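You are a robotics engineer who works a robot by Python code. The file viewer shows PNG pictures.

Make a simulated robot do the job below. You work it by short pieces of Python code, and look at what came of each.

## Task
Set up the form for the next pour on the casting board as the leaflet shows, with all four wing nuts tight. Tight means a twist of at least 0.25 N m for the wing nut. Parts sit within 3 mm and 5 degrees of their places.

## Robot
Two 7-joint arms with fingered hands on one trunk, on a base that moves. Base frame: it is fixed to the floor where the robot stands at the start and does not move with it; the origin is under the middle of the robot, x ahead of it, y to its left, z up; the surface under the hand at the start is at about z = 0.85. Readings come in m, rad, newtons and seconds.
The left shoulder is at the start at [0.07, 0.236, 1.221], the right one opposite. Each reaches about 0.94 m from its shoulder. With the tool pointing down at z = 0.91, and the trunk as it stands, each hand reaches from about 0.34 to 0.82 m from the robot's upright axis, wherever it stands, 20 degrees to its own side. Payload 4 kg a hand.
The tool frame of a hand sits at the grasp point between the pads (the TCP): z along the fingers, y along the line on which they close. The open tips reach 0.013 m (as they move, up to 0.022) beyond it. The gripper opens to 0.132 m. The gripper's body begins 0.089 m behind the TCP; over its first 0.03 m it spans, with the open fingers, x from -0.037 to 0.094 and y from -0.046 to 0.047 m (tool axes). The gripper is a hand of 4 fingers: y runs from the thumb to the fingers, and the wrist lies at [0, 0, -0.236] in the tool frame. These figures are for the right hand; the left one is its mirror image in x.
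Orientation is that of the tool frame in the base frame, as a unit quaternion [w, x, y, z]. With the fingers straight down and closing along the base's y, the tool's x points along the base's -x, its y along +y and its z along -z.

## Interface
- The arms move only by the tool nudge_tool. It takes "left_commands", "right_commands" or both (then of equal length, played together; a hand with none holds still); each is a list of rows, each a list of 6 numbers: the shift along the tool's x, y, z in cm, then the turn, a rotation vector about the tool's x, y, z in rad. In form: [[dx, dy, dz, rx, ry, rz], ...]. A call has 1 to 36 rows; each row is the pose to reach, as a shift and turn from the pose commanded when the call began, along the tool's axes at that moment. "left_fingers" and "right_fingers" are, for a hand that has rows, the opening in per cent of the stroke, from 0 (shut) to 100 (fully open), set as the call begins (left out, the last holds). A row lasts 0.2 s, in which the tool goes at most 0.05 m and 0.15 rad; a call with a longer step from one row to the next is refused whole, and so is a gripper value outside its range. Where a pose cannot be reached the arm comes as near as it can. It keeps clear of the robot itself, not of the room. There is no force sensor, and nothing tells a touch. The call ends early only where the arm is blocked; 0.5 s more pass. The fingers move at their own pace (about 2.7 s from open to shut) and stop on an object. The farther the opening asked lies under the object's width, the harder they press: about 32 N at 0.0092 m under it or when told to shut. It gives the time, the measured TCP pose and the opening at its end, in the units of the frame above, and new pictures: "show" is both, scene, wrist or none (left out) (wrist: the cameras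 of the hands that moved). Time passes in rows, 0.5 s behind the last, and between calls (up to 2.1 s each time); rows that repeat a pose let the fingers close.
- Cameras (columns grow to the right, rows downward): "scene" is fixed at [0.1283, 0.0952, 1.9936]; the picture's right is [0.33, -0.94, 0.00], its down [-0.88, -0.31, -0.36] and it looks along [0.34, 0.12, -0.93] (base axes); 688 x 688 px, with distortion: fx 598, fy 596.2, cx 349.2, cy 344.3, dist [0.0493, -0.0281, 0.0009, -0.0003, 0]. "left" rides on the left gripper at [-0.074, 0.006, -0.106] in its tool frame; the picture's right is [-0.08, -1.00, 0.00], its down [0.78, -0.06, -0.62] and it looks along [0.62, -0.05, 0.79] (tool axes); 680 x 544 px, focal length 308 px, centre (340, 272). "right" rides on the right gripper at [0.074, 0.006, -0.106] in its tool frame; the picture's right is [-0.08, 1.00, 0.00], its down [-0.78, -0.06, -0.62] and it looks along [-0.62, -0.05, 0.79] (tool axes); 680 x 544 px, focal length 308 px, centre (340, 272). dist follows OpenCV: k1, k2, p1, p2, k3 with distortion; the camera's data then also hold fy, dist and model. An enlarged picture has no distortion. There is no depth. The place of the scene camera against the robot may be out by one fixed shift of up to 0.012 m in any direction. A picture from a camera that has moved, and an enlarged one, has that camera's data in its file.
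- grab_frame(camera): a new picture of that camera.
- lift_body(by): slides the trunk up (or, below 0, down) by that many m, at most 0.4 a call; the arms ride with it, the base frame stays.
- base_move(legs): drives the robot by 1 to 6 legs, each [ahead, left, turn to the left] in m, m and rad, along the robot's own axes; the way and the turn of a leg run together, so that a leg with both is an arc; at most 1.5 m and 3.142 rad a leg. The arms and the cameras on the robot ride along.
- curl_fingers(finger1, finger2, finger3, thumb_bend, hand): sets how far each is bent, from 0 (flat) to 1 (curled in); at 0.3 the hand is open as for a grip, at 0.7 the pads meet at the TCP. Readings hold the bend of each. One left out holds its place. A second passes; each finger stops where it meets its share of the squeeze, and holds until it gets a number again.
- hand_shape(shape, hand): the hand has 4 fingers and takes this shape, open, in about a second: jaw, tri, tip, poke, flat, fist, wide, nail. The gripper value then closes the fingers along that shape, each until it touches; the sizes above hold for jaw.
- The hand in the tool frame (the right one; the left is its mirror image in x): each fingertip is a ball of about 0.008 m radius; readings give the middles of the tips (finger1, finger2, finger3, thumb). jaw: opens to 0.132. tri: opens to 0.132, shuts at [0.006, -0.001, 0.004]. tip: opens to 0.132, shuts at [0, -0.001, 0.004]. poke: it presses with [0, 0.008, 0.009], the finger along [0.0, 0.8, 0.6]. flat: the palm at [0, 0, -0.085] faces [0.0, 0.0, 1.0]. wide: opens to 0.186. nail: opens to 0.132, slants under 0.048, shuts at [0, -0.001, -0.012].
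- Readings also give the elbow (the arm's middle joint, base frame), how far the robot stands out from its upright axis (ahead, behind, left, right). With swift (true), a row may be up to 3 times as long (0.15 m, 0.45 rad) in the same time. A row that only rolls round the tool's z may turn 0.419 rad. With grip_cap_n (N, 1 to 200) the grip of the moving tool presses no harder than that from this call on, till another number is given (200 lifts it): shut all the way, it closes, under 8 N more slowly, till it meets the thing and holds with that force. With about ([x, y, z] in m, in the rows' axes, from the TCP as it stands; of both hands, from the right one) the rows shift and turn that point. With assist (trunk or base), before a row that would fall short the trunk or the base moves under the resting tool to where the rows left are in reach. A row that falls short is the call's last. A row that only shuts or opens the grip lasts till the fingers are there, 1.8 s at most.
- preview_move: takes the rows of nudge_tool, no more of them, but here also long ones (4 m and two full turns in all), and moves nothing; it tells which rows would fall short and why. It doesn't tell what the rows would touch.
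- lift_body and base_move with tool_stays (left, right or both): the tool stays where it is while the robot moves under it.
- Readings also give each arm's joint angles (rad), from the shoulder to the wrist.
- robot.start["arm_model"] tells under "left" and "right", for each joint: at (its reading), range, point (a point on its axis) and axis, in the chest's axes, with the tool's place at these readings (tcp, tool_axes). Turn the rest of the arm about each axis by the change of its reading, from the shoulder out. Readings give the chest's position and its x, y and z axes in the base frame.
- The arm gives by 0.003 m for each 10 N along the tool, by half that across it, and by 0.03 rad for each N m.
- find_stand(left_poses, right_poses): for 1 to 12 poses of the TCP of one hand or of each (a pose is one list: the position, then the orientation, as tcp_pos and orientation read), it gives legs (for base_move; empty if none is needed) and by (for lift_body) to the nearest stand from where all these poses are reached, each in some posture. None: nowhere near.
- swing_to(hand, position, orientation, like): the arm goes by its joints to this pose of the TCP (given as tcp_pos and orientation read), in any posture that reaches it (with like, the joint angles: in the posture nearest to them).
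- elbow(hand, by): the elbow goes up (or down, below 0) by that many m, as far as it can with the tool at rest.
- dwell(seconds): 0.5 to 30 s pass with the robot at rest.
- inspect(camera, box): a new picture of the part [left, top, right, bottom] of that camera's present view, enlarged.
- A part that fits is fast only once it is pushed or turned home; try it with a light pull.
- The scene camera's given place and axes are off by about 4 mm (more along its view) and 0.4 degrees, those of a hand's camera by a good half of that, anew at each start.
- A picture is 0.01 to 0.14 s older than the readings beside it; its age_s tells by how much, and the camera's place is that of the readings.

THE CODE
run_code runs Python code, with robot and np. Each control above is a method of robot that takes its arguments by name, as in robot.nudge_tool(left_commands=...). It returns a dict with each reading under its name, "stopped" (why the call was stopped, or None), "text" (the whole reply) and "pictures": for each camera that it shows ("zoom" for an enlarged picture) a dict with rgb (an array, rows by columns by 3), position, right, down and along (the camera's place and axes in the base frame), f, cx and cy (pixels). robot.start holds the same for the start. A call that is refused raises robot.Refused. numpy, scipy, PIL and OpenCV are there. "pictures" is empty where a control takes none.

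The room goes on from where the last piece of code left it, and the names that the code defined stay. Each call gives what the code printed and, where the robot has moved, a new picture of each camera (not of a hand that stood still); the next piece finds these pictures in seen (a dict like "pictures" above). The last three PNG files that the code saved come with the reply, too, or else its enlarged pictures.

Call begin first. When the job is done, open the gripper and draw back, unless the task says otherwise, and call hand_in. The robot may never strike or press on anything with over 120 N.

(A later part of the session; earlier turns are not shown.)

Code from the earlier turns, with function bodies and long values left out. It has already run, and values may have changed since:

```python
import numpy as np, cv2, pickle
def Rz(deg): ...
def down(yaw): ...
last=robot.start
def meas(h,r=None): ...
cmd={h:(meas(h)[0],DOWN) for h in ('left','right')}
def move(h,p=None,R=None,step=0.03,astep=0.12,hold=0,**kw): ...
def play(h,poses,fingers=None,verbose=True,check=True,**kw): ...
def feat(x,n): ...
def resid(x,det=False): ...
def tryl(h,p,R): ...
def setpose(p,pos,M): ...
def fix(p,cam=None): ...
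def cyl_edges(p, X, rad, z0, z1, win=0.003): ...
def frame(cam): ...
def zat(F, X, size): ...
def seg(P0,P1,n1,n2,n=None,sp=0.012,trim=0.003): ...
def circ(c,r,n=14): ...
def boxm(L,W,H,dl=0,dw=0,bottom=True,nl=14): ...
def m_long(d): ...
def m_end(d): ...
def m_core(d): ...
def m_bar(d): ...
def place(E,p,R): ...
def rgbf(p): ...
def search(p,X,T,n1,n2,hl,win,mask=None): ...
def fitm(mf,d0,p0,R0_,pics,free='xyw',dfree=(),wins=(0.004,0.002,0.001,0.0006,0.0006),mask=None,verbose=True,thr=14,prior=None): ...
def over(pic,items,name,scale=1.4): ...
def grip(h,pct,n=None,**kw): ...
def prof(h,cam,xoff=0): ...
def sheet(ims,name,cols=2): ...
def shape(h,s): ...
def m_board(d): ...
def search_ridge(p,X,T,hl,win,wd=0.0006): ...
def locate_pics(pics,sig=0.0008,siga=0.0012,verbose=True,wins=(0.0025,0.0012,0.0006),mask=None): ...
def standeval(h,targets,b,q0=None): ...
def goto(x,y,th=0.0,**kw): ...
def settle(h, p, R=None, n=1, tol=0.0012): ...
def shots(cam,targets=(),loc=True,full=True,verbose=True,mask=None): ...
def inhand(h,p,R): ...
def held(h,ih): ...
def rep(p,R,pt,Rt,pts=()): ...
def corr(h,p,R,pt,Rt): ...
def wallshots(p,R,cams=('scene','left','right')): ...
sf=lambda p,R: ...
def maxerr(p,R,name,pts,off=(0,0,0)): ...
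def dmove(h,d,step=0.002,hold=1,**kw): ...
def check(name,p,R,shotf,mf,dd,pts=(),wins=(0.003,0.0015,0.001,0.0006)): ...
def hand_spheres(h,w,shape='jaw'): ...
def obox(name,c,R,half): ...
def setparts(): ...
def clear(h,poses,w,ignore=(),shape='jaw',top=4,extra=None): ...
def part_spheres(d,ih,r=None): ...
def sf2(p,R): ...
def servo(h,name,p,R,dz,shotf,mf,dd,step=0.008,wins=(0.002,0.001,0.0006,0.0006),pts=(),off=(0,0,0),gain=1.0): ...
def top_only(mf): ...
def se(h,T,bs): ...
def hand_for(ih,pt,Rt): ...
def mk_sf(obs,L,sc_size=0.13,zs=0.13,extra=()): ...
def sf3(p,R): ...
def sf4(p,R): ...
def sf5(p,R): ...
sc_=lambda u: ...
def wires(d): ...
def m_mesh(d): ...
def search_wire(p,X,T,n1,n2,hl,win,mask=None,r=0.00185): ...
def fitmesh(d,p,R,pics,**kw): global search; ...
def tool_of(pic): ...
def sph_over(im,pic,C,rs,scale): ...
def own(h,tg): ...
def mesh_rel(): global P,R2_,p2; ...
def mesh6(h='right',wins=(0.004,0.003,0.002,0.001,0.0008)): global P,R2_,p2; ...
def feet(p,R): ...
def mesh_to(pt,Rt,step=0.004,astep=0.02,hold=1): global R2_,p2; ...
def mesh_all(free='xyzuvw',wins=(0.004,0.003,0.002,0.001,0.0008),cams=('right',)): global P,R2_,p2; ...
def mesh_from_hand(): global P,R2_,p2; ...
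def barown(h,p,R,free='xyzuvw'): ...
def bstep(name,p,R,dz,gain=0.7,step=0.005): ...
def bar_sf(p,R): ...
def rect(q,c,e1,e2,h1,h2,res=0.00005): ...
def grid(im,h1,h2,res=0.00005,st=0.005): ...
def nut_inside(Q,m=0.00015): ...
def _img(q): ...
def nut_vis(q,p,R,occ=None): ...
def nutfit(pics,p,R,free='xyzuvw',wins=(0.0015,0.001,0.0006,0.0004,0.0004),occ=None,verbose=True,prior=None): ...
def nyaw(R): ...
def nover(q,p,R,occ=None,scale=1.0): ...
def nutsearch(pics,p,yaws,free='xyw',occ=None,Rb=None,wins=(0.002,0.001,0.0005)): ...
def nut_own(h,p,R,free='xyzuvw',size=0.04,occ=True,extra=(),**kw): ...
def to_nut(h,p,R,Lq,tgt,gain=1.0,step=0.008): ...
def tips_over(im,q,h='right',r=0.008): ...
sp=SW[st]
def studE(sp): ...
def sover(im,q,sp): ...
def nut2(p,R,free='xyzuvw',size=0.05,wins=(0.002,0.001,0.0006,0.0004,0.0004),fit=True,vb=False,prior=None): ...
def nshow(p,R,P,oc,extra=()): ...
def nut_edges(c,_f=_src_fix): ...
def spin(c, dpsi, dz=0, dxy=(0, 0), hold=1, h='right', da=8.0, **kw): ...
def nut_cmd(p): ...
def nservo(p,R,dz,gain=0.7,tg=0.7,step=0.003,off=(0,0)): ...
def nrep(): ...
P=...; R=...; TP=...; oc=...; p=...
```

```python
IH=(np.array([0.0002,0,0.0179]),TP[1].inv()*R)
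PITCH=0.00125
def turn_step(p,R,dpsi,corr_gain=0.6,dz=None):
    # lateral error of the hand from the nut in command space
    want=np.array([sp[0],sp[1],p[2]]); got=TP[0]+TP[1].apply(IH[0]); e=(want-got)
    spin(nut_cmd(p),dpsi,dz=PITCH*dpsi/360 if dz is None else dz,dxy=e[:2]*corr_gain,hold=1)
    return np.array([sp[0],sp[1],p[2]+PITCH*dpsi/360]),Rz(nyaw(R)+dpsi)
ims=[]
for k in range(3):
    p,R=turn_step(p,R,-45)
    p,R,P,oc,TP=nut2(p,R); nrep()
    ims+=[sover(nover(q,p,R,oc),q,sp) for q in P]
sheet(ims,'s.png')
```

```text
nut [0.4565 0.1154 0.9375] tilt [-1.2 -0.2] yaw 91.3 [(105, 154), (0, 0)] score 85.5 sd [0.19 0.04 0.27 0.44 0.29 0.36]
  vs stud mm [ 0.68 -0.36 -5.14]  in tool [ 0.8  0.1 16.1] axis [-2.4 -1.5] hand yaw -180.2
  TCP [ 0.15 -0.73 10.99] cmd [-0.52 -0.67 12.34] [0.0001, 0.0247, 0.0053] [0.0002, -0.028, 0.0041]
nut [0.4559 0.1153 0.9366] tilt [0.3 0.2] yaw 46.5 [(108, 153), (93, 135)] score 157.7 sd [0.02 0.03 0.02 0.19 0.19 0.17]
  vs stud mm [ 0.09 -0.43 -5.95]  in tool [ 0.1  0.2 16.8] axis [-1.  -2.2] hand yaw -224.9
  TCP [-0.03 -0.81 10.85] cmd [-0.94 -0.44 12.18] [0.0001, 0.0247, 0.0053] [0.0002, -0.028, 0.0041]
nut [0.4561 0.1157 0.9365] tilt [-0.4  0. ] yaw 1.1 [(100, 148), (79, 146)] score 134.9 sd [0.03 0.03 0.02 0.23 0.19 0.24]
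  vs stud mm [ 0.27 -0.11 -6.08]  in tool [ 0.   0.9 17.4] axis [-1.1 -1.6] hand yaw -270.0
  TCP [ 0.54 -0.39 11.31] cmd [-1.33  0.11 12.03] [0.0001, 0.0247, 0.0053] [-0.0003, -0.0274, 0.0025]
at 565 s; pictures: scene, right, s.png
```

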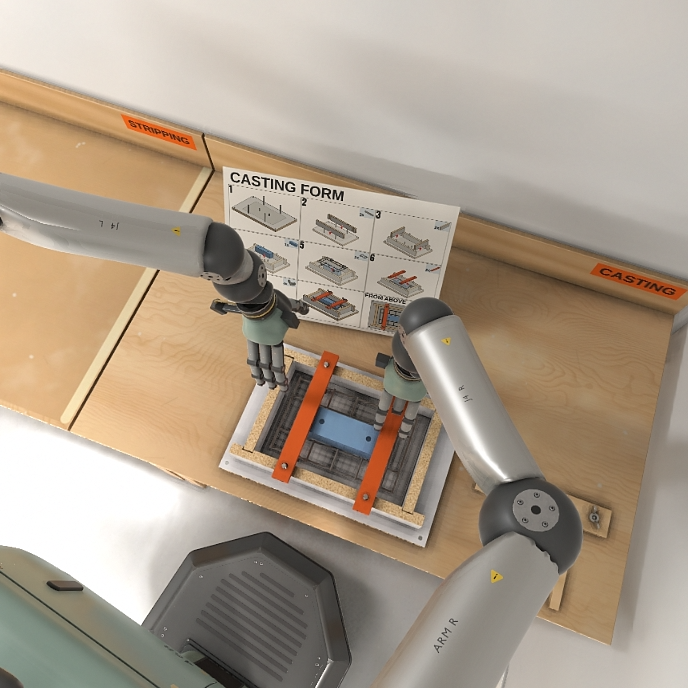

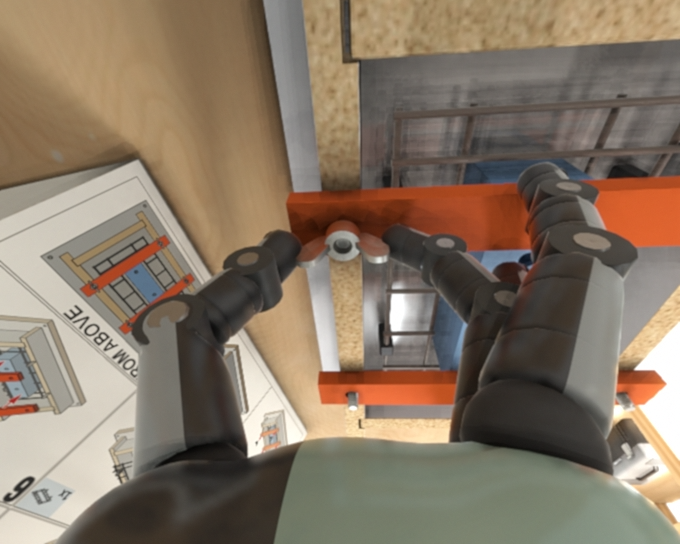

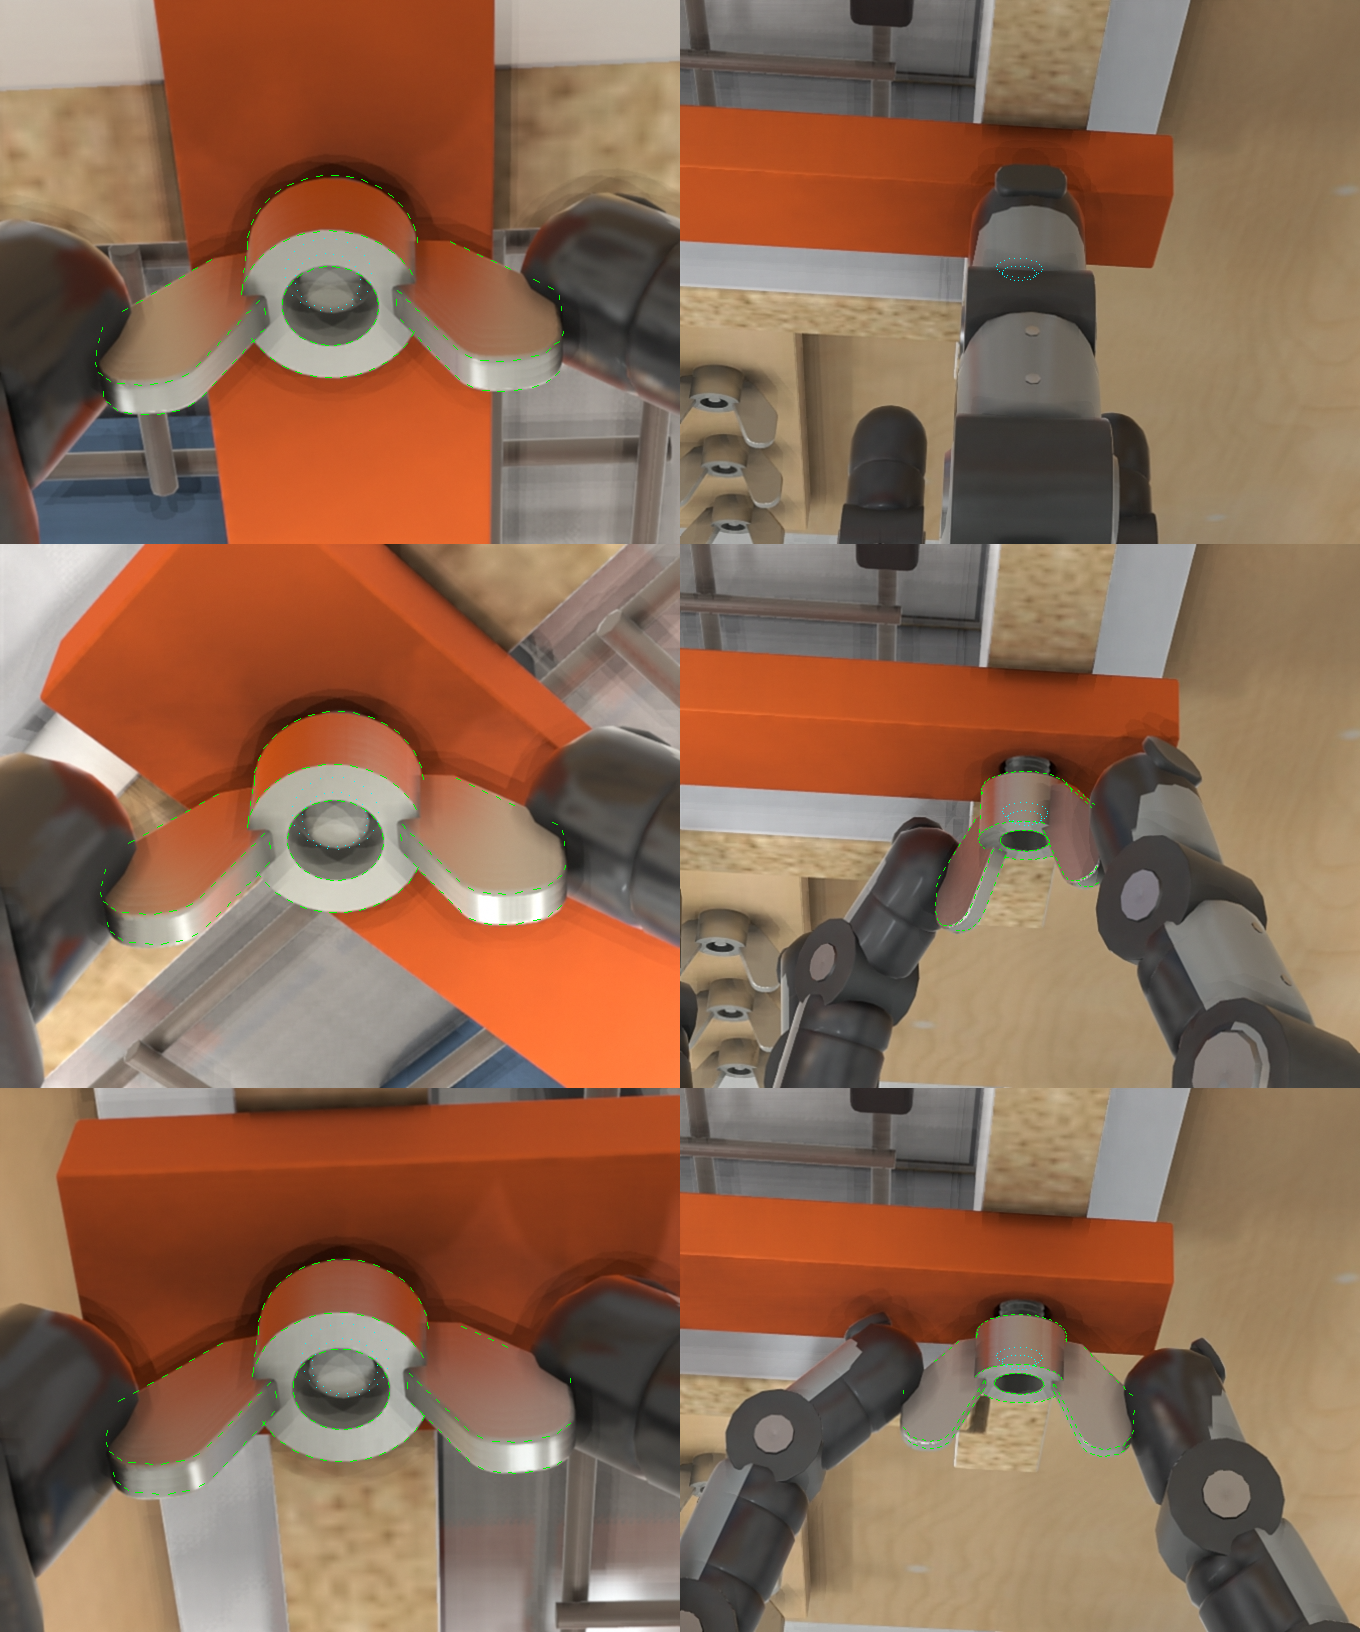

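```python
ims=[]
for k in range(3):
    p,R=turn_step(p,R,-45)
    p,R,P,oc,TP=nut2(p,R,prior=[0.0003,0.0003,0.003,0.01,0.01,0.2]); nrep()
    ims+=[sover(nover(q,p,R,oc),q,sp) for q in P]
print(last["right joints allow a turn about the tool's z of"],last['right_joint angles'],last['right_elbow'])
sheet(ims[-2:],'s.png')
```

```text
nut [0.456  0.1159 0.9366] tilt [-0.4 -0.1] yaw -42.9 [(109, 149), (66, 125)] score 139.2 sd [0.03 0.03 0.03 0.18 0.19 0.19]
  vs stud mm [ 0.23  0.08 -6.01]  in tool [-0.4  0.  16.9] axis [-0.5 -1.7] hand yaw -315.2
  TCP [-0.62 -0.02 10.9 ] cmd [-1.9   0.68 11.87] [-0.001, 0.0238, 0.0045] [-0.0008, -0.0271, 0.0038]
nut [0.4559 0.1158 0.9367] tilt [-0.2  0.1] yaw -86.4 [(102, 152), (0, 0)] score 83.4 sd [0.16 0.04 0.25 0.32 0.26 0.32]
  vs stud mm [ 0.1   0.01 -5.95]  in tool [-0.5 -0.1 16.7] axis [-0.6 -1.8] hand yaw -359.7
  TCP [-0.67  0.73 10.76] cmd [-1.43  1.14 11.71] [-0.001, 0.0238, 0.0045] [-0.0003, -0.028, 0.0033]
nut [0.4559 0.1159 0.9363] tilt [-0.3 -0.1] yaw -126.0 [(108, 153), (93, 132)] score 162.9 sd [0.02 0.04 0.04 0.17 0.18 0.16]
  vs stud mm [ 0.13  0.12 -6.32]  in tool [ 0.   0.5 16.3] axis [-0.8 -2.2] hand yaw -44.7
  TCP [ 0.04  0.33 10.02] cmd [-0.66  0.95 11.56] [-0.001, 0.0238, 0.0045] [0.0001, -0.0269, 0.0037]
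[1.571, -4.887] [1.491, 0.171, -1.908, 1.126, -1.25, 0.058, 1.557] [0.2359, -0.0278, 1.3623]
at 570 s; pictures: scene, right, s.png
```

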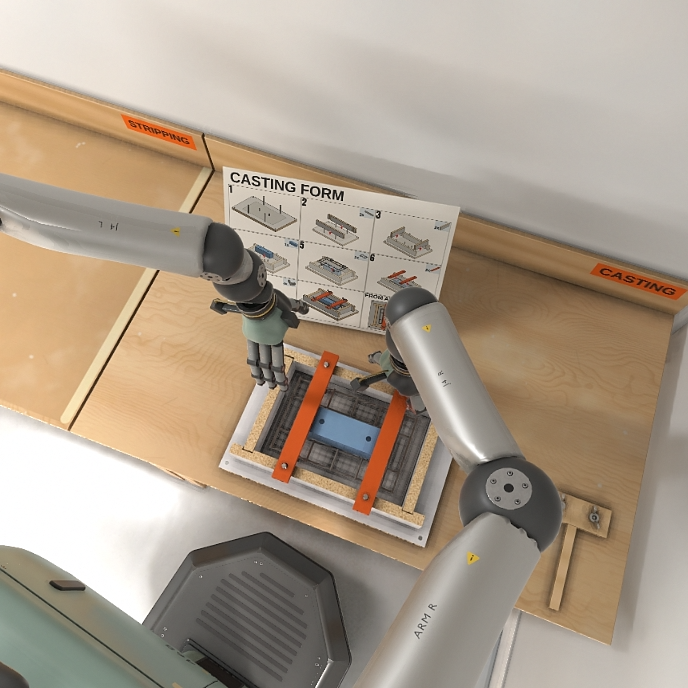

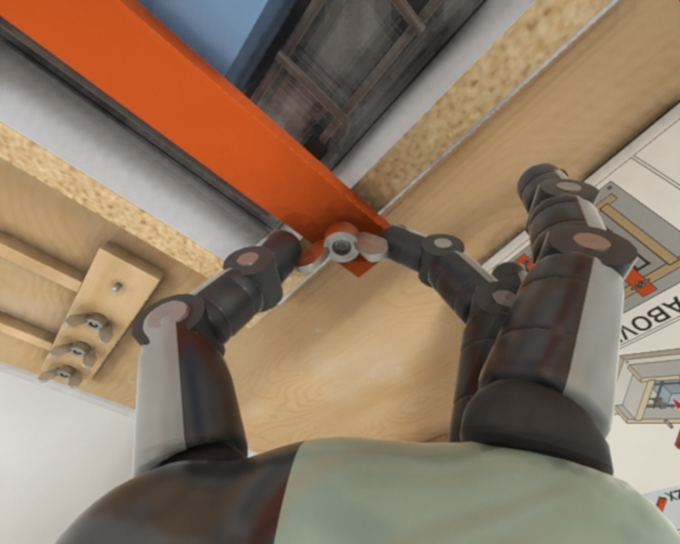

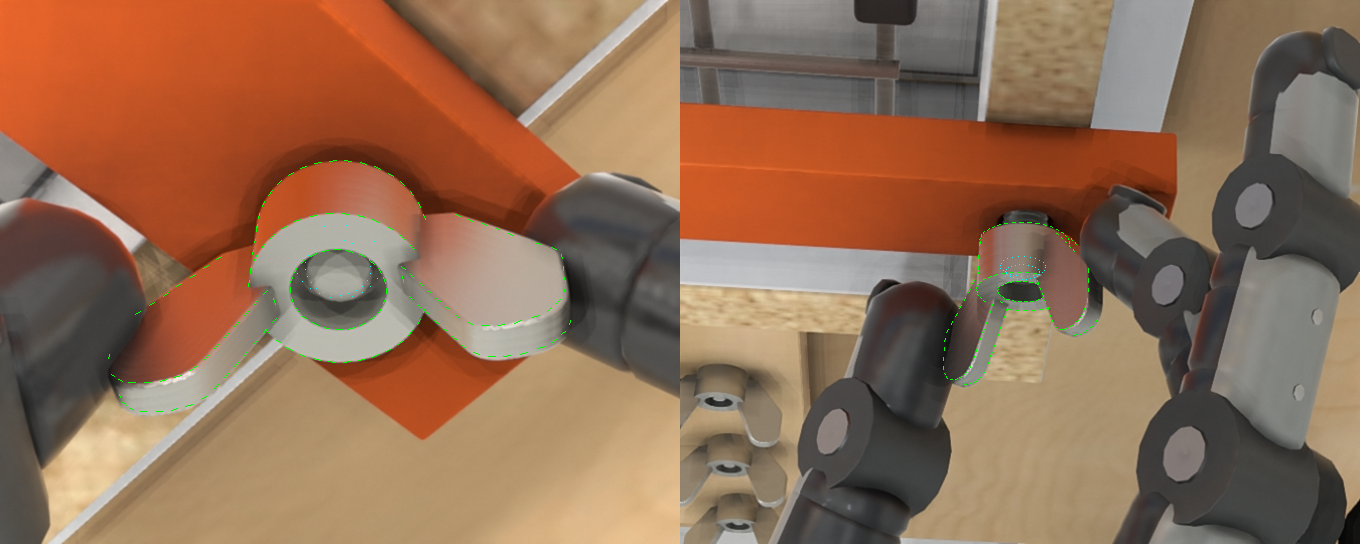

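```python
OFF=np.array([0.001,-0.0004,-0.001])   # true TCP minus commanded
def stud_pose(yaw,zn):
    Rr=down(yaw); return np.array([sp[0],sp[1],zn+0.0193])+Rr.apply([0,0.0007,0])-OFF,Rr
def sweep(y0,y1,z0,z1,hold=1,da=8.0,**kw):
    n=max(1,int(np.ceil(abs(y1-y0)/da)))
    ps=[stud_pose(y0+(y1-y0)*k/n,z0+(z1-z0)*k/n) for k in range(1,n+1)]; ps+=[ps[-1]]*hold
    kw.setdefault('verbose',False)
    for i in range(0,len(ps),36):
        play('right',ps[i:i+36],**kw); kw.pop('fingers',None)
        if last['stopped']: print('STOPPED',last['stopped']); return False
    return True
grip('right',41,5,grip_cap_n=20)
zn=p[2]; phi=nyaw(R)
move('right',*stud_pose(-45,zn),step=0.002,hold=1)
ys=(phi-15-45)%180+45; print('ys',ys)
sweep(-45,ys,zn,zn,hold=2)
PRI=[0.0003,0.0003,0.003,0.01,0.01,0.2]
p,R,P,oc,TP=nut2(p,R,prior=PRI); nrep()
grip('right',15,6)
print(last['right_fingertips'],last['right_gripper_width'])
p,R,P,oc,TP=nut2(p,R,prior=PRI); nrep()
nshow(p,R,P,oc)
```

```text
right at [0.4556 0.1143 0.9533] err mm [ 0.5 -2.4 -0.9] deg [-0.08  0.04  0.17] w 0.0529
right at [0.4551 0.115  0.9563] err mm [-0.2 -1.7 -0.3] deg [-0.04 -0.11  0.33] w 0.0529
ys 219.04127362789058
nut [0.4558 0.116  0.9365] tilt [-0.1  0.1] yaw -125.8 [(97, 159), (99, 146)] score 152.6 sd [0.03 0.04 0.03 0.18 0.2  0.12]
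  vs stud mm [ 0.04  0.18 -6.14]  in tool [ 0.2 -0.  19.8] axis [-0.  -0.2] hand yaw -141.1
  TCP [-0.08  0.07 13.66] cmd [-0.56 -0.14 13.98] [0.0006, 0.0354, 0.0053] [-0.0002, -0.0372, 0.004]
right at [0.4566 0.1164 0.9571] err mm [1.4 0.8 0.5] deg [ 0.11  0.04 -0.25] w 0.0191
[[0.0233, 0.0966, -0.0077], [-0.0003, 0.0176, 0.0053], [-0.0232, 0.1018, -0.0125], [-0.0001, -0.0186, 0.0037]] 0.0191
nut [0.4557 0.1159 0.9364] tilt [ 0.1 -0.2] yaw -126.0 [(103, 155), (44, 85)] score 122.2 sd [0.03 0.03 0.04 0.2  0.24 0.13]
  vs stud mm [-0.13  0.14 -6.25]  in tool [ 0.   0.2 19.8] axis [-0.1  0.2] hand yaw -141.2
  TCP [-0.27  0.28 13.55] cmd [-0.56 -0.14 13.98] [-0.0003, 0.0176, 0.0053] [-0.0001, -0.0186, 0.0037]
at 584 s; pictures: scene, right, s.png
```

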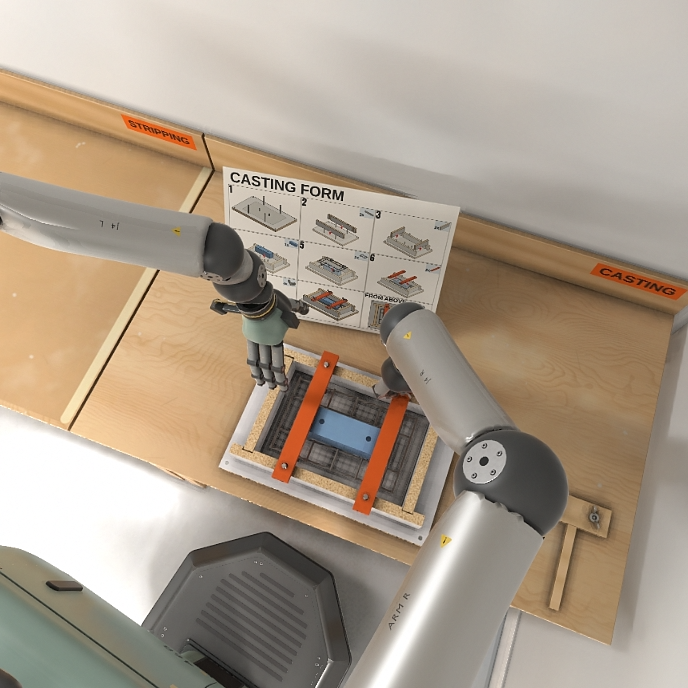

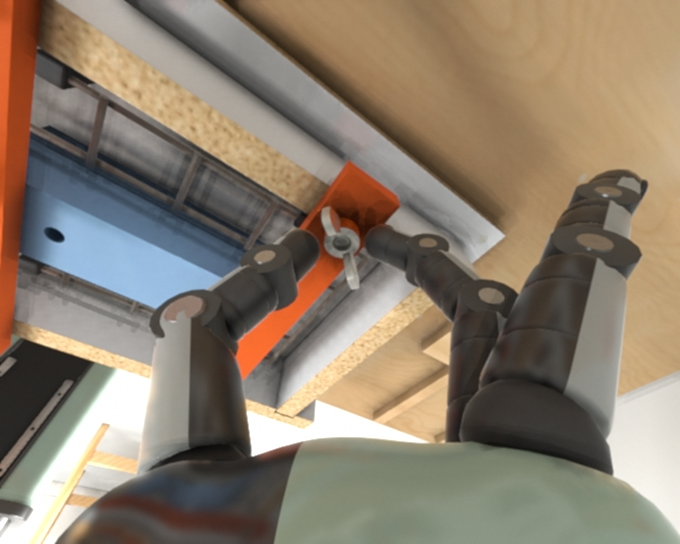

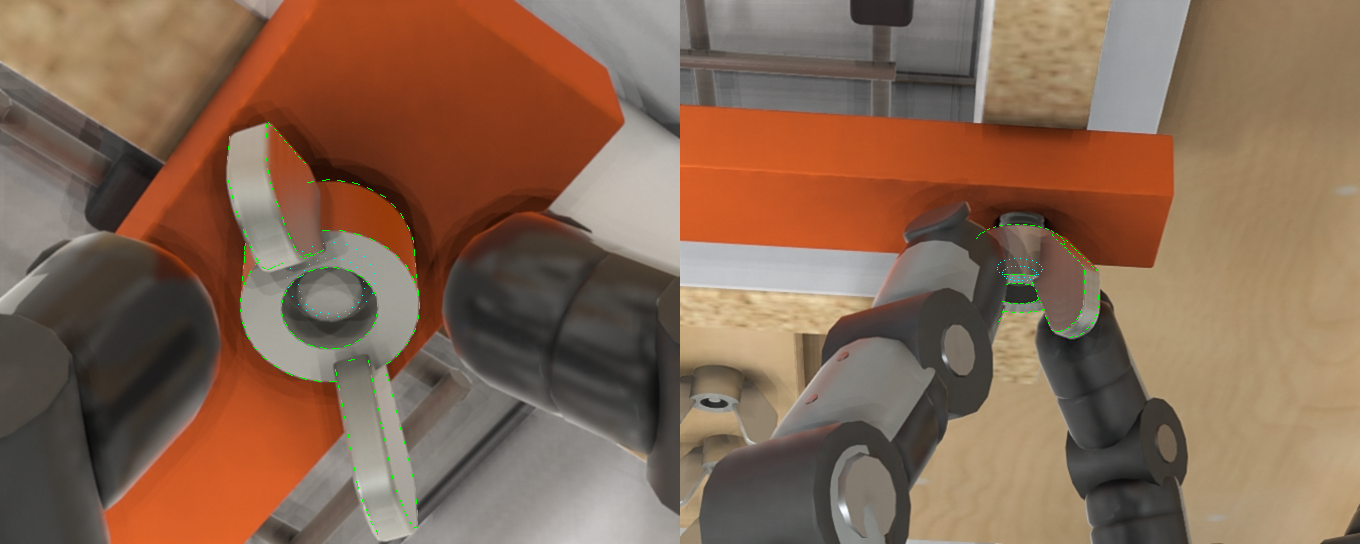

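```python
def meas_nut(zn,phi,span=(0,),quiet=False):
    # nut on the stud: fit z and yaw
    global TP
    p0=np.array([sp[0],sp[1],zn])
    _,_,P,oc,TP=nut2(p0,Rz(phi),fit=False)
    best=None
    for s in span:
        r=nutfit(P,p0,Rz(phi+s),occ=oc,prior=PRI,wins=(0.0015,0.001,0.0005),verbose=False)
        if best is None or r[2]>best[2]: best=r
    p,R,sc=nutfit(P,best[0],best[1],occ=oc,prior=PRI,wins=(0.0005,0.0004,0.0004),verbose=False)
    ph=nyaw(R); ph+=round((phi-ph)/180)*180
    hy=nyaw(TP[1])-180; cy=nyaw(cmd['right'][1])-180; my=nyaw(meas('right')[1])-180
    w=lambda a:(a+180)%360-180
    ft=last['right_fingertips']
    print('nut z %.2f phi %.1f score %.0f xy %s | hand yaw cmd %.1f lag cam %.2f read %.2f | lead %.1f | TCP %s | tips %s %s w %.1f'%((p[2]-sp[2])*1e3,ph,sc,((p-sp)[:2]*1e3).round(1),w(cy),w(hy-cy),w(my-cy),(hy+90-ph)%180,((TP[0]-sp)*1e3).round(1),(np.array(ft[1])*1e3).round(1),(np.array(ft[3])*1e3).round(1),last['right_gripper_width']*1e3))
    return p,R,ph,P,oc
phi=54.0
sweep(ys,120,zn,zn-0.0002,hold=2)
p,R,phi,P,oc=meas_nut(zn-0.0002,120+90-34-180,(-10,0,10)); ims=[sover(nover(q,p,R,oc),q,sp) for q in P]
sweep(120,-41,zn-0.0002,zn-0.0007,hold=2)
p,R,phi,P,oc=meas_nut(zn-0.0007,phi-161,(-10,0,10)); ims+=[sover(nover(q,p,R,oc),q,sp) for q in P]
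sheet(ims,'s.png')
```

```text
nut z -6.63 phi -0.9 score 136 xy [0.4 0. ] | hand yaw cmd 120.0 lag cam 0.22 read 0.25 | lead 31.1 | TCP [ 0.1  0.5 13.3] | tips [-0.3 17.6  5.3] [  0.  -19.6   4.5] w 21.0
nut z -7.00 phi -163.4 score 146 xy [-0. -0.] | hand yaw cmd -41.0 lag cam -0.09 read 0.04 | lead 32.3 | TCP [ 0.8  0.  12.9] | tips [-0.3 17.6  5.3] [  0.  -19.6   4.5] w 20.2
at 591 s; pictures: scene, right, s.png
```

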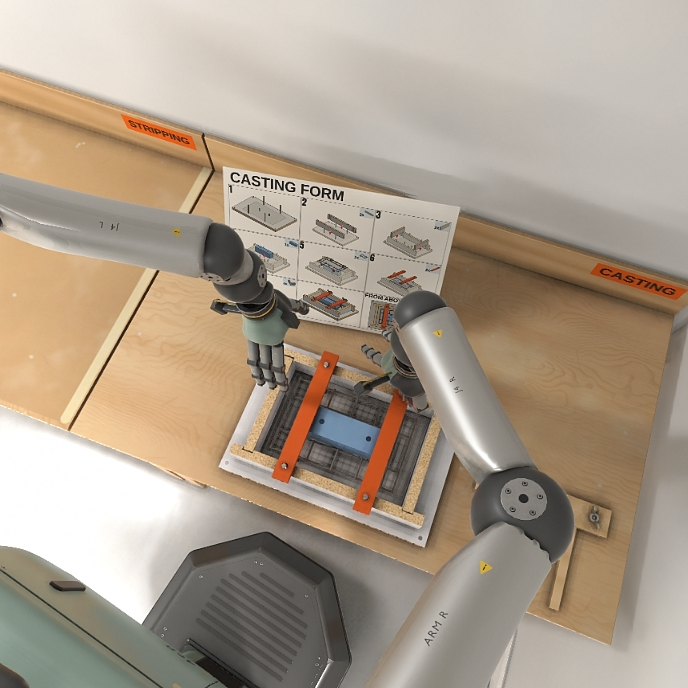

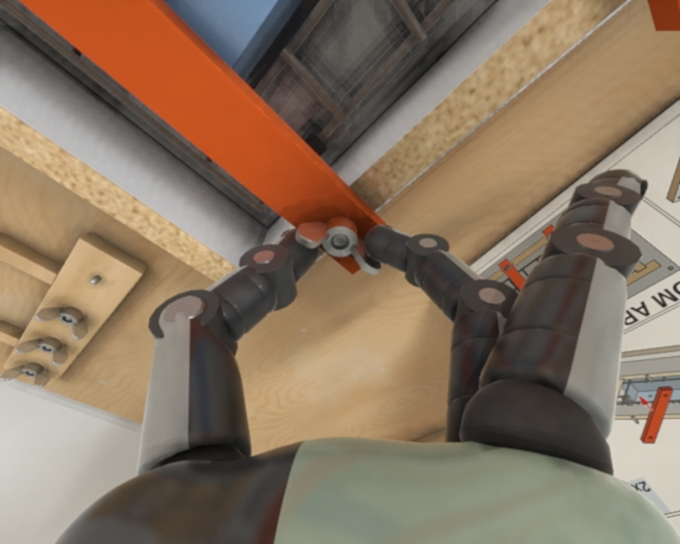

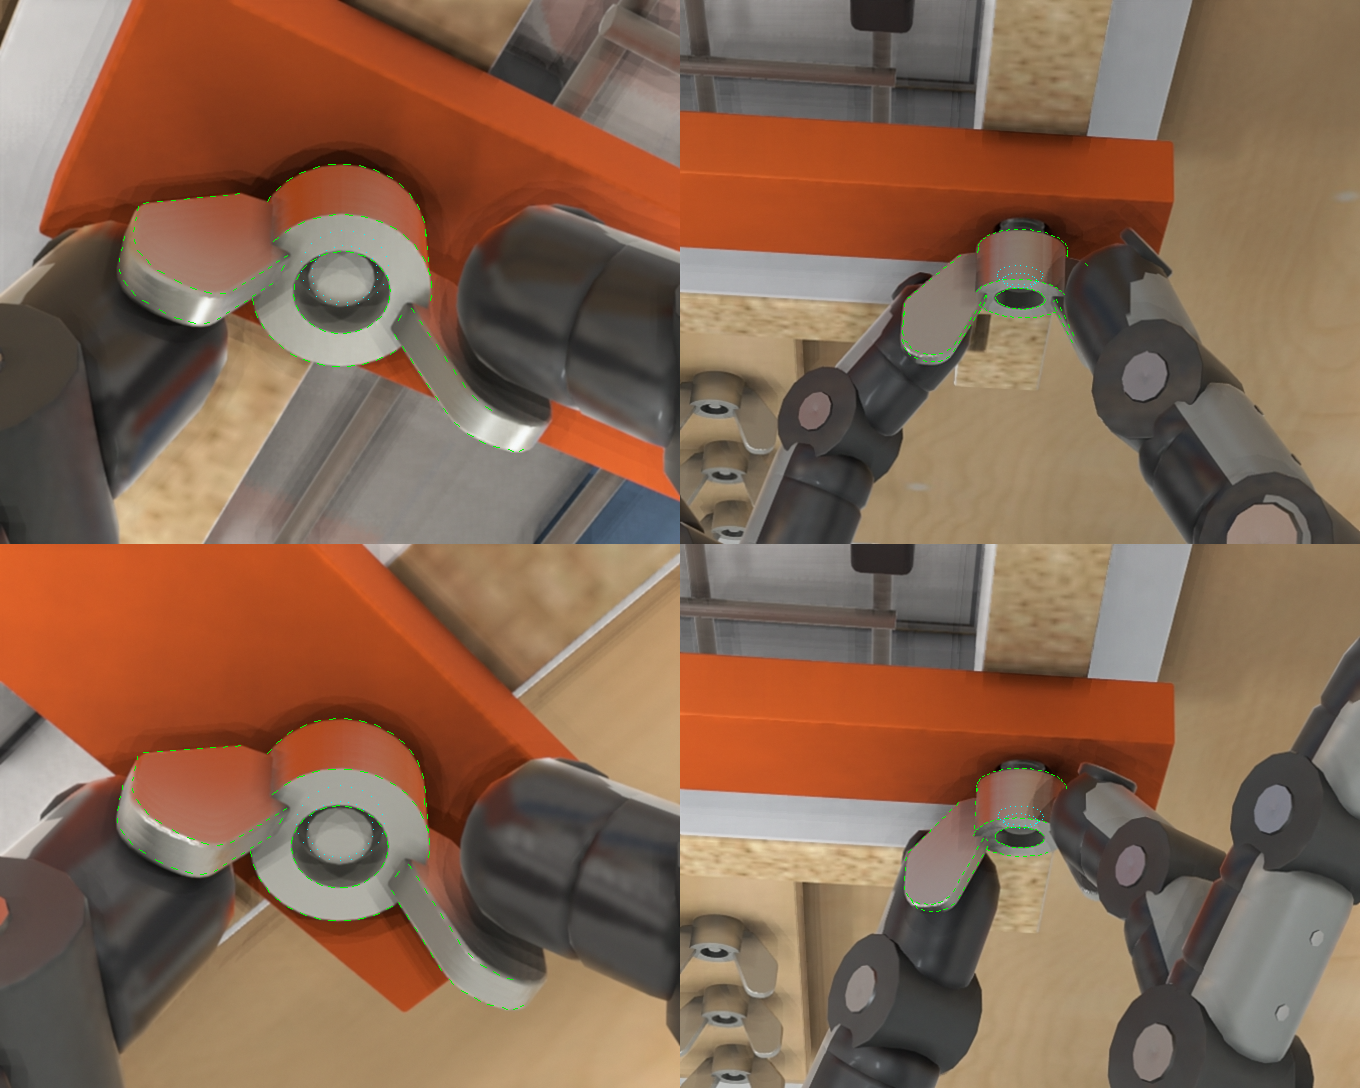

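```python
YC=-41.0   # current hand yaw (unwrapped)
LEAD=32
def rewind(phi,zn,lo=45):
    global YC
    grip('right',41,4)
    ys=(phi-20-lo)%180+lo
    sweep(YC,ys,zn,zn,hold=1); YC=ys
    grip('right',15,4)
def push(phi,zn,delta,span=(0,),hold=2,da=8.0):
    # turn the nut by delta (clockwise) from phi
    global YC
    free=(YC+90-phi)%180-LEAD
    y1=YC-free-delta; z1=zn-PITCH*delta/360
    sweep(YC,y1,zn,z1,hold=hold,da=da); YC=y1
    return meas_nut(z1,phi-delta,span)
for k in range(2):
    zn=p[2]; rewind(phi,zn)
    p,R,phi,P,oc=push(phi,zn,180,(0,10))
nshow(p,R,P,oc)
```

```text
right at [0.4562 0.1169 0.9543] err mm [ 0.9  0.2 -1.6] deg [0.   0.   0.04] w 0.0539
right at [0.4557 0.1163 0.9557] err mm [ 0.9  0.8 -0.2] deg [ 0.23 -0.01  0.08] w 0.02
nut z -7.73 phi -342.9 score 128 xy [0. 0.] | hand yaw cmd -41.4 lag cam -0.16 read -0.08 | lead 31.4 | TCP [ 0.3  0.1 12.8] | tips [-0.5 17.5  4.9] [  0.2 -19.1   2.7] w 19.9
right at [0.4561 0.1165 0.9558] err mm [ 0.8 -0.2  0.5] deg [ 0.12  0.32 -0.07] w 0.0533
right at [0.4554 0.1142 0.9551] err mm [ 0.6 -1.3 -0.1] deg [ 0.12  0.23 -0.06] w 0.0184
nut z -8.44 phi -522.7 score 143 xy [ 0.  -0.2] | hand yaw cmd -40.9 lag cam 0.02 read 0.06 | lead 31.8 | TCP [ 0.6 -0.1 11.2] | tips [ 0.1 17.6  4.9] [ -0.4 -20.2   2.8] w 20.4
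at 626 s; pictures: scene, s.png
```

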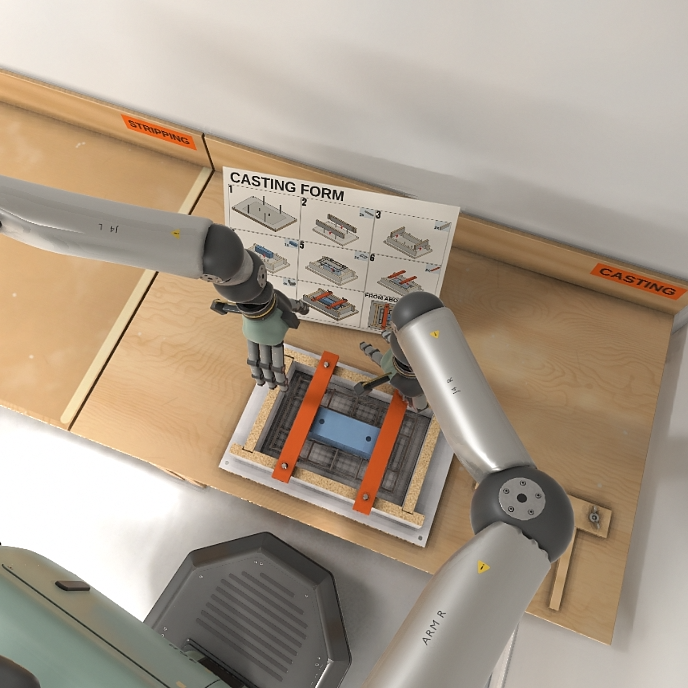

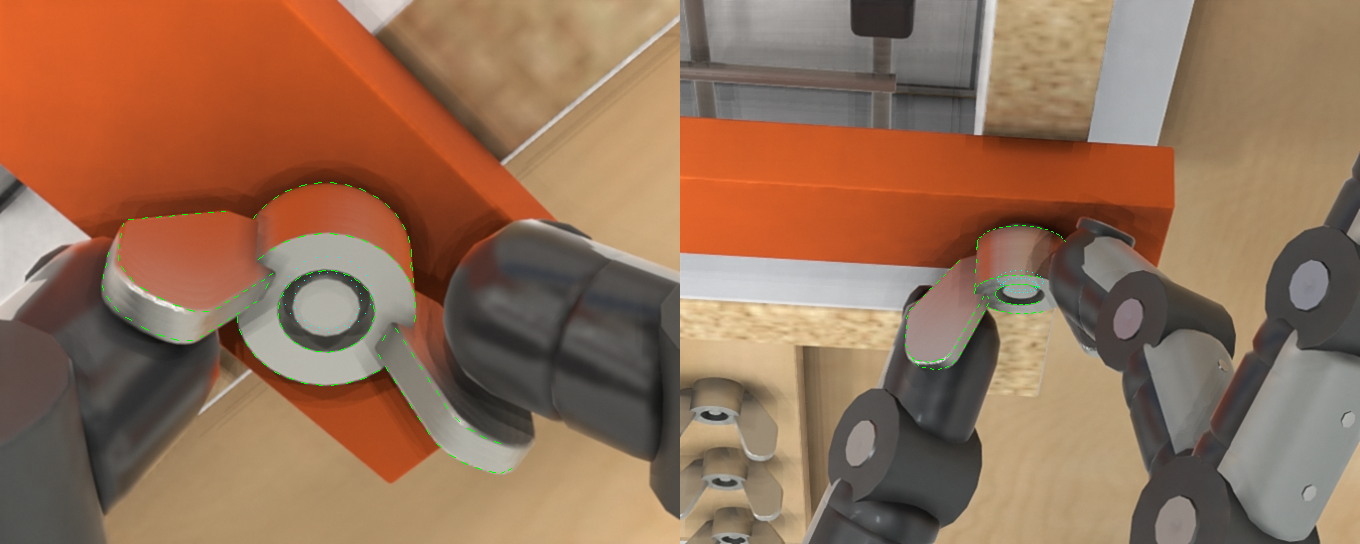

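```python
def lead(phi): return (nyaw(TP[1])-180+90-phi)%180
zn=p[2]; rewind(phi,zn)
grip('right',15,1,grip_cap_n=40)
p,R,phi,P,oc=push(phi,zn,20,(0,10))
for k in range(9):
    if lead(phi)<27: break
    y1=YC-20; sweep(YC,y1,p[2],p[2]-0.00007,hold=2,da=5); YC=y1
    p,R,phi,P,oc=meas_nut(p[2],phi-20,(0,8,16))
nshow(p,R,P,oc)
```

```text
right at [0.4555 0.116  0.9543] err mm [ 0.2 -0.7 -0.2] deg [0.   0.   0.06] w 0.0538
right at [0.4541 0.1151 0.9542] err mm [-0.7 -0.4 -0.3] deg [0.   0.11 0.15] w 0.0189
right at [0.4541 0.1151 0.9542] err mm [-0.7 -0.4 -0.3] deg [0.   0.11 0.15] w 0.0189
nut z -8.47 phi -541.2 score 125 xy [0.3 0.1] | hand yaw cmd 119.3 lag cam 0.26 read 0.26 | lead 30.8 | TCP [-0.9  0.6 11.2] | tips [ 0.2 18.2  4.5] [  0.1 -19.3   4.1] w 20.4
nut z -8.73 phi -559.8 score 143 xy [ 0.2 -0.1] | hand yaw cmd 99.3 lag cam 0.06 read 0.16 | lead 29.2 | TCP [-1.3  0.2 11.8] | tips [ 0.2 18.2  4.5] [  0.1 -19.3   4.1] w 19.4
nut z -8.69 phi -581.0 score 153 xy [0.2 0.1] | hand yaw cmd 79.3 lag cam 0.22 read 0.21 | lead 30.6 | TCP [-0.5  0.7 11.7] | tips [ 0.2 18.2  4.5] [  0.1 -19.3   4.1] w 19.8
nut z -8.34 phi -601.4 score 125 xy [ 0.2 -0.3] | hand yaw cmd 59.3 lag cam -0.00 read 0.00 | lead 30.7 | TCP [-0.3  0.7 12. ] | tips [ 0.2 18.2  4.5] [  0.1 -19.3   4.1] w 20.2
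nut z -8.45 phi -621.6 score 141 xy [ 0.1 -0.1] | hand yaw cmd 39.3 lag cam -0.00 read 0.04 | lead 30.9 | TCP [ 0.1  0.6 12. ] | tips [ 0.2 18.2  4.5] [  0.3 -18.9   4.1] w 19.6
nut z -8.66 phi -641.6 score 94 xy [0.2 0.1] | hand yaw cmd 19.3 lag cam 0.16 read 0.12 | lead 31.1 | TCP [ 0.2  0.7 11.1] | tips [ 0.2 18.2  4.5] [  0.7 -19.6   2.6] w 21.6
nut z -8.92 phi -663.4 score 103 xy [ 0.1 -0.1] | hand yaw cmd -0.7 lag cam 0.18 read 0.10 | lead 32.9 | TCP [-0.2  1.  11.3] | tips [ 0.2 18.2  4.5] [  0.3 -20.1   4.1] w 21.2
nut z -8.81 phi -690.0 score 85 xy [-0. -0.] | hand yaw cmd -20.7 lag cam 0.11 read 0.16 | lead 39.4 | TCP [-0.4  1.  10.9] | tips [-0.2 10.6  1.5] [  0.  -16.5   2.4] w 19.8
nut z -8.86 phi -705.1 score 125 xy [0.1 0.1] | hand yaw cmd -40.7 lag cam -0.01 read 0.07 | lead 34.4 | TCP [-0.9  0.3 11.4] | tips [-0.6 15.9  4.9] [  0.  -18.1   4.1] w 18.6
nut z -9.36 phi -723.4 score 144 xy [ 0.1 -0.2] | hand yaw cmd -60.7 lag cam 0.18 read 0.16 | lead 32.9 | TCP [-0.3  0.3 11.2] | tips [-0.6 15.9  4.9] [ -0.7 -20.1   3.9] w 18.4
at 652 s; pictures: scene, right, s.png
```

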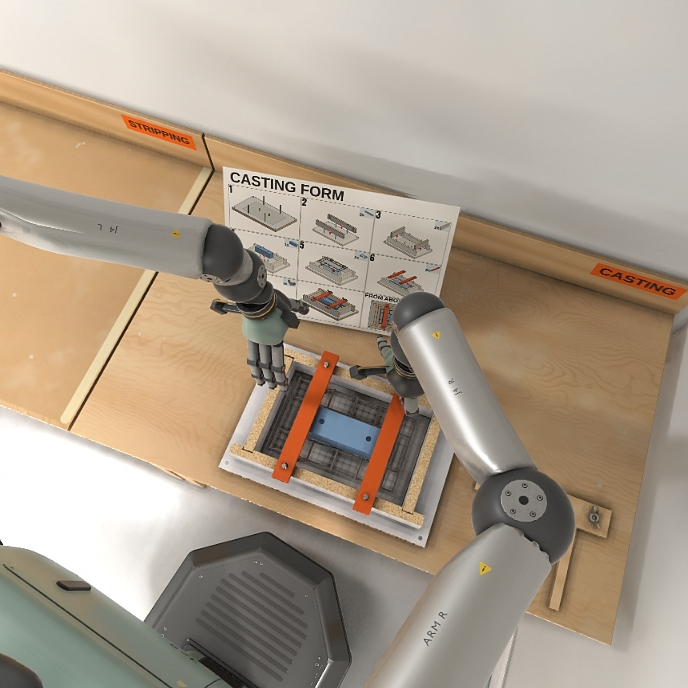

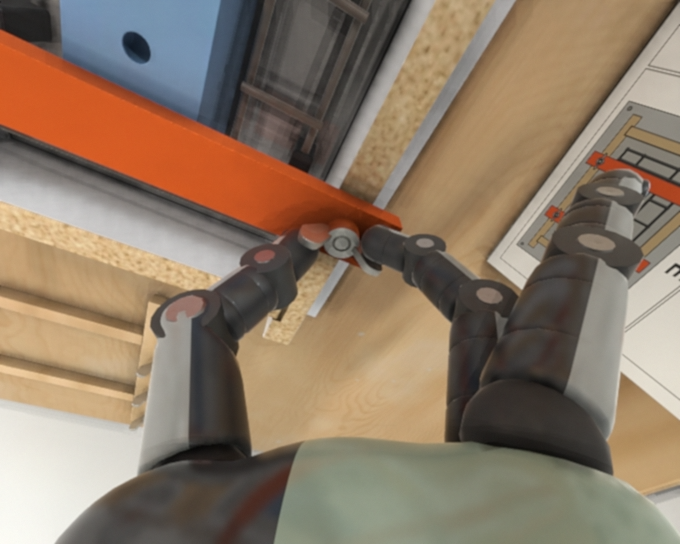

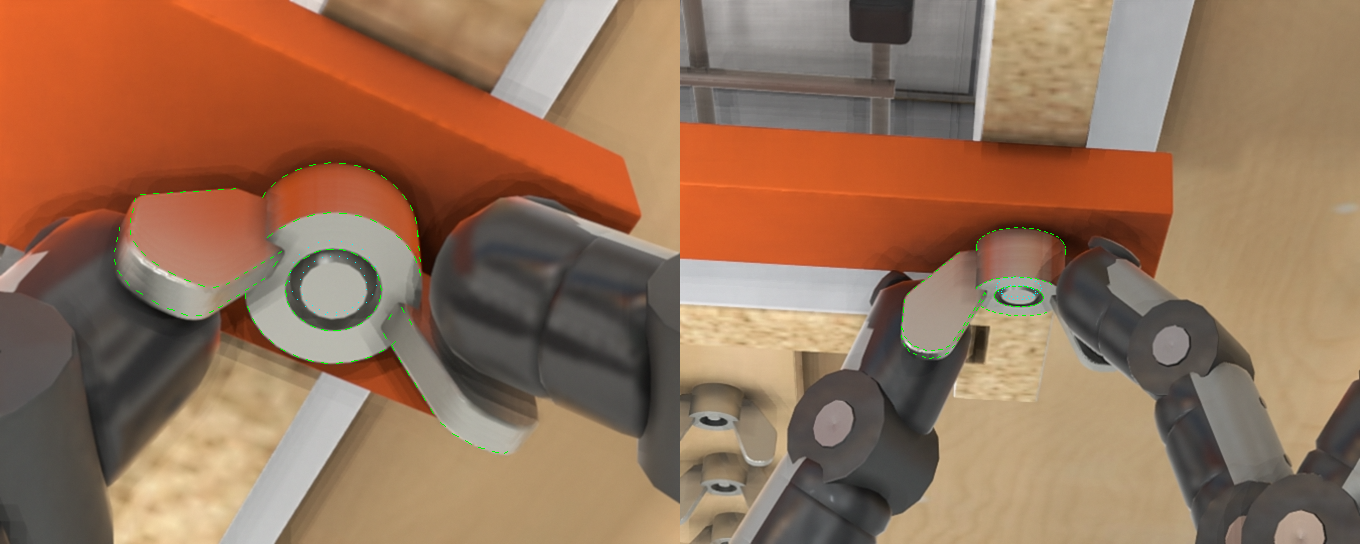

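```python
zn=sp[2]-0.0091; rewind(phi,zn)
p,R,phi,P,oc=push(phi,zn,12,(0,8))
for k in range(11):
    if lead(phi)<27: break
    y1=YC-15; sweep(YC,y1,zn,zn,hold=2,da=5); YC=y1
    p,R,phi,P,oc=meas_nut(zn,phi-15,(0,7,14))
nshow(p,R,P,oc)
```

```text
right at [0.455  0.1157 0.9541] err mm [-0.4 -0.8  0.1] deg [0.06 0.1  0.16] w 0.0534
right at [0.4526 0.1154 0.9544] err mm [-1.9 -0.1  0.6] deg [0.02 0.11 0.07] w 0.0208
nut z -8.96 phi -733.3 score 136 xy [0.3 0.6] | hand yaw cmd 106.6 lag cam 0.01 read 0.06 | lead 29.9 | TCP [-0.7  1.3 10.7] | tips [-0.5 18.6  5.2] [ -0.2 -21.2   2.5] w 20.9
nut z -9.30 phi -749.6 score 141 xy [ 0.4 -0.1] | hand yaw cmd 91.6 lag cam -0.22 read -0.15 | lead 31.0 | TCP [-0.9  0.8 10.7] | tips [-0.5 18.6  5.2] [  0.3 -19.5   4.5] w 17.6
nut z -9.19 phi -767.9 score 134 xy [0.2 0.2] | hand yaw cmd 76.6 lag cam 0.12 read -0.01 | lead 34.6 | TCP [-0.8  0.7 10.9] | tips [ 0.  12.6  3.2] [  0.5 -18.1   3. ] w 20.3
nut z -9.22 phi -782.4 score 118 xy [ 0.3 -0.1] | hand yaw cmd 61.6 lag cam 0.04 read 0.14 | lead 34.0 | TCP [-0.7  0.7 11.4] | tips [-0.2 15.6  4.8] [  0.6 -18.5   3.1] w 17.5
nut z -9.23 phi -796.0 score 134 xy [0.  0.1] | hand yaw cmd 46.6 lag cam -0.08 read -0.05 | lead 32.6 | TCP [-0.3  0.8 11. ] | tips [-0.2 15.6  4.8] [  0.6 -18.5   3.1] w 17.7
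nut z -9.28 phi -810.3 score 134 xy [0.1 0.1] | hand yaw cmd 31.6 lag cam 0.16 read 0.19 | lead 32.1 | TCP [-0.4  1.2 11.3] | tips [ 0.3 18.3  6.3] [  0.2 -19.9   5. ] w 19.9
nut z -9.17 phi -825.1 score 93 xy [0.1 0.1] | hand yaw cmd 16.6 lag cam 0.25 read 0.41 | lead 31.9 | TCP [ 0.1  1.1 11.9] | tips [ 0.3 18.3  6.3] [  0.2 -18.8   3.3] w 19.9
nut z -9.48 phi -839.7 score 92 xy [0.3 0.1] | hand yaw cmd 1.6 lag cam -0.05 read -0.12 | lead 31.3 | TCP [ 0.6  1.1 10.7] | tips [ 0.3 18.3  6.3] [  0.6 -19.9   3.5] w 19.2
nut z -9.50 phi -854.1 score 88 xy [ 0.  -0.1] | hand yaw cmd -13.4 lag cam 0.16 read 0.18 | lead 30.9 | TCP [ 1.   0.3 10.2] | tips [-0.2 17.8  4.6] [ -0.6 -18.5   2.8] w 22.0
nut z -9.23 phi -870.1 score 114 xy [0.2 0.4] | hand yaw cmd -28.4 lag cam 0.15 read 0.15 | lead 31.9 | TCP [-0.4  0.5 11.3] | tips [-0.2 17.8  4.6] [ -0.6 -19.8   4.3] w 20.5
nut z -9.61 phi -885.0 score 134 xy [-0.1 -0.1] | hand yaw cmd -43.4 lag cam -0.01 read 0.06 | lead 31.6 | TCP [ 0.2  0.  10.2] | tips [-0.2 17.8  4.6] [ -0.6 -19.8   4.3] w 20.0
nut z -9.85 phi -900.8 score 120 xy [ 0.3 -0. ] | hand yaw cmd -58.4 lag cam 0.04 read -0.02 | lead 32.5 | TCP [-0.1  0.3 11.3] | tips [-0.2 17.8  4.6] [ -0.4 -19.2   2.7] w 20.7
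at 678 s; pictures: scene, s.png
```

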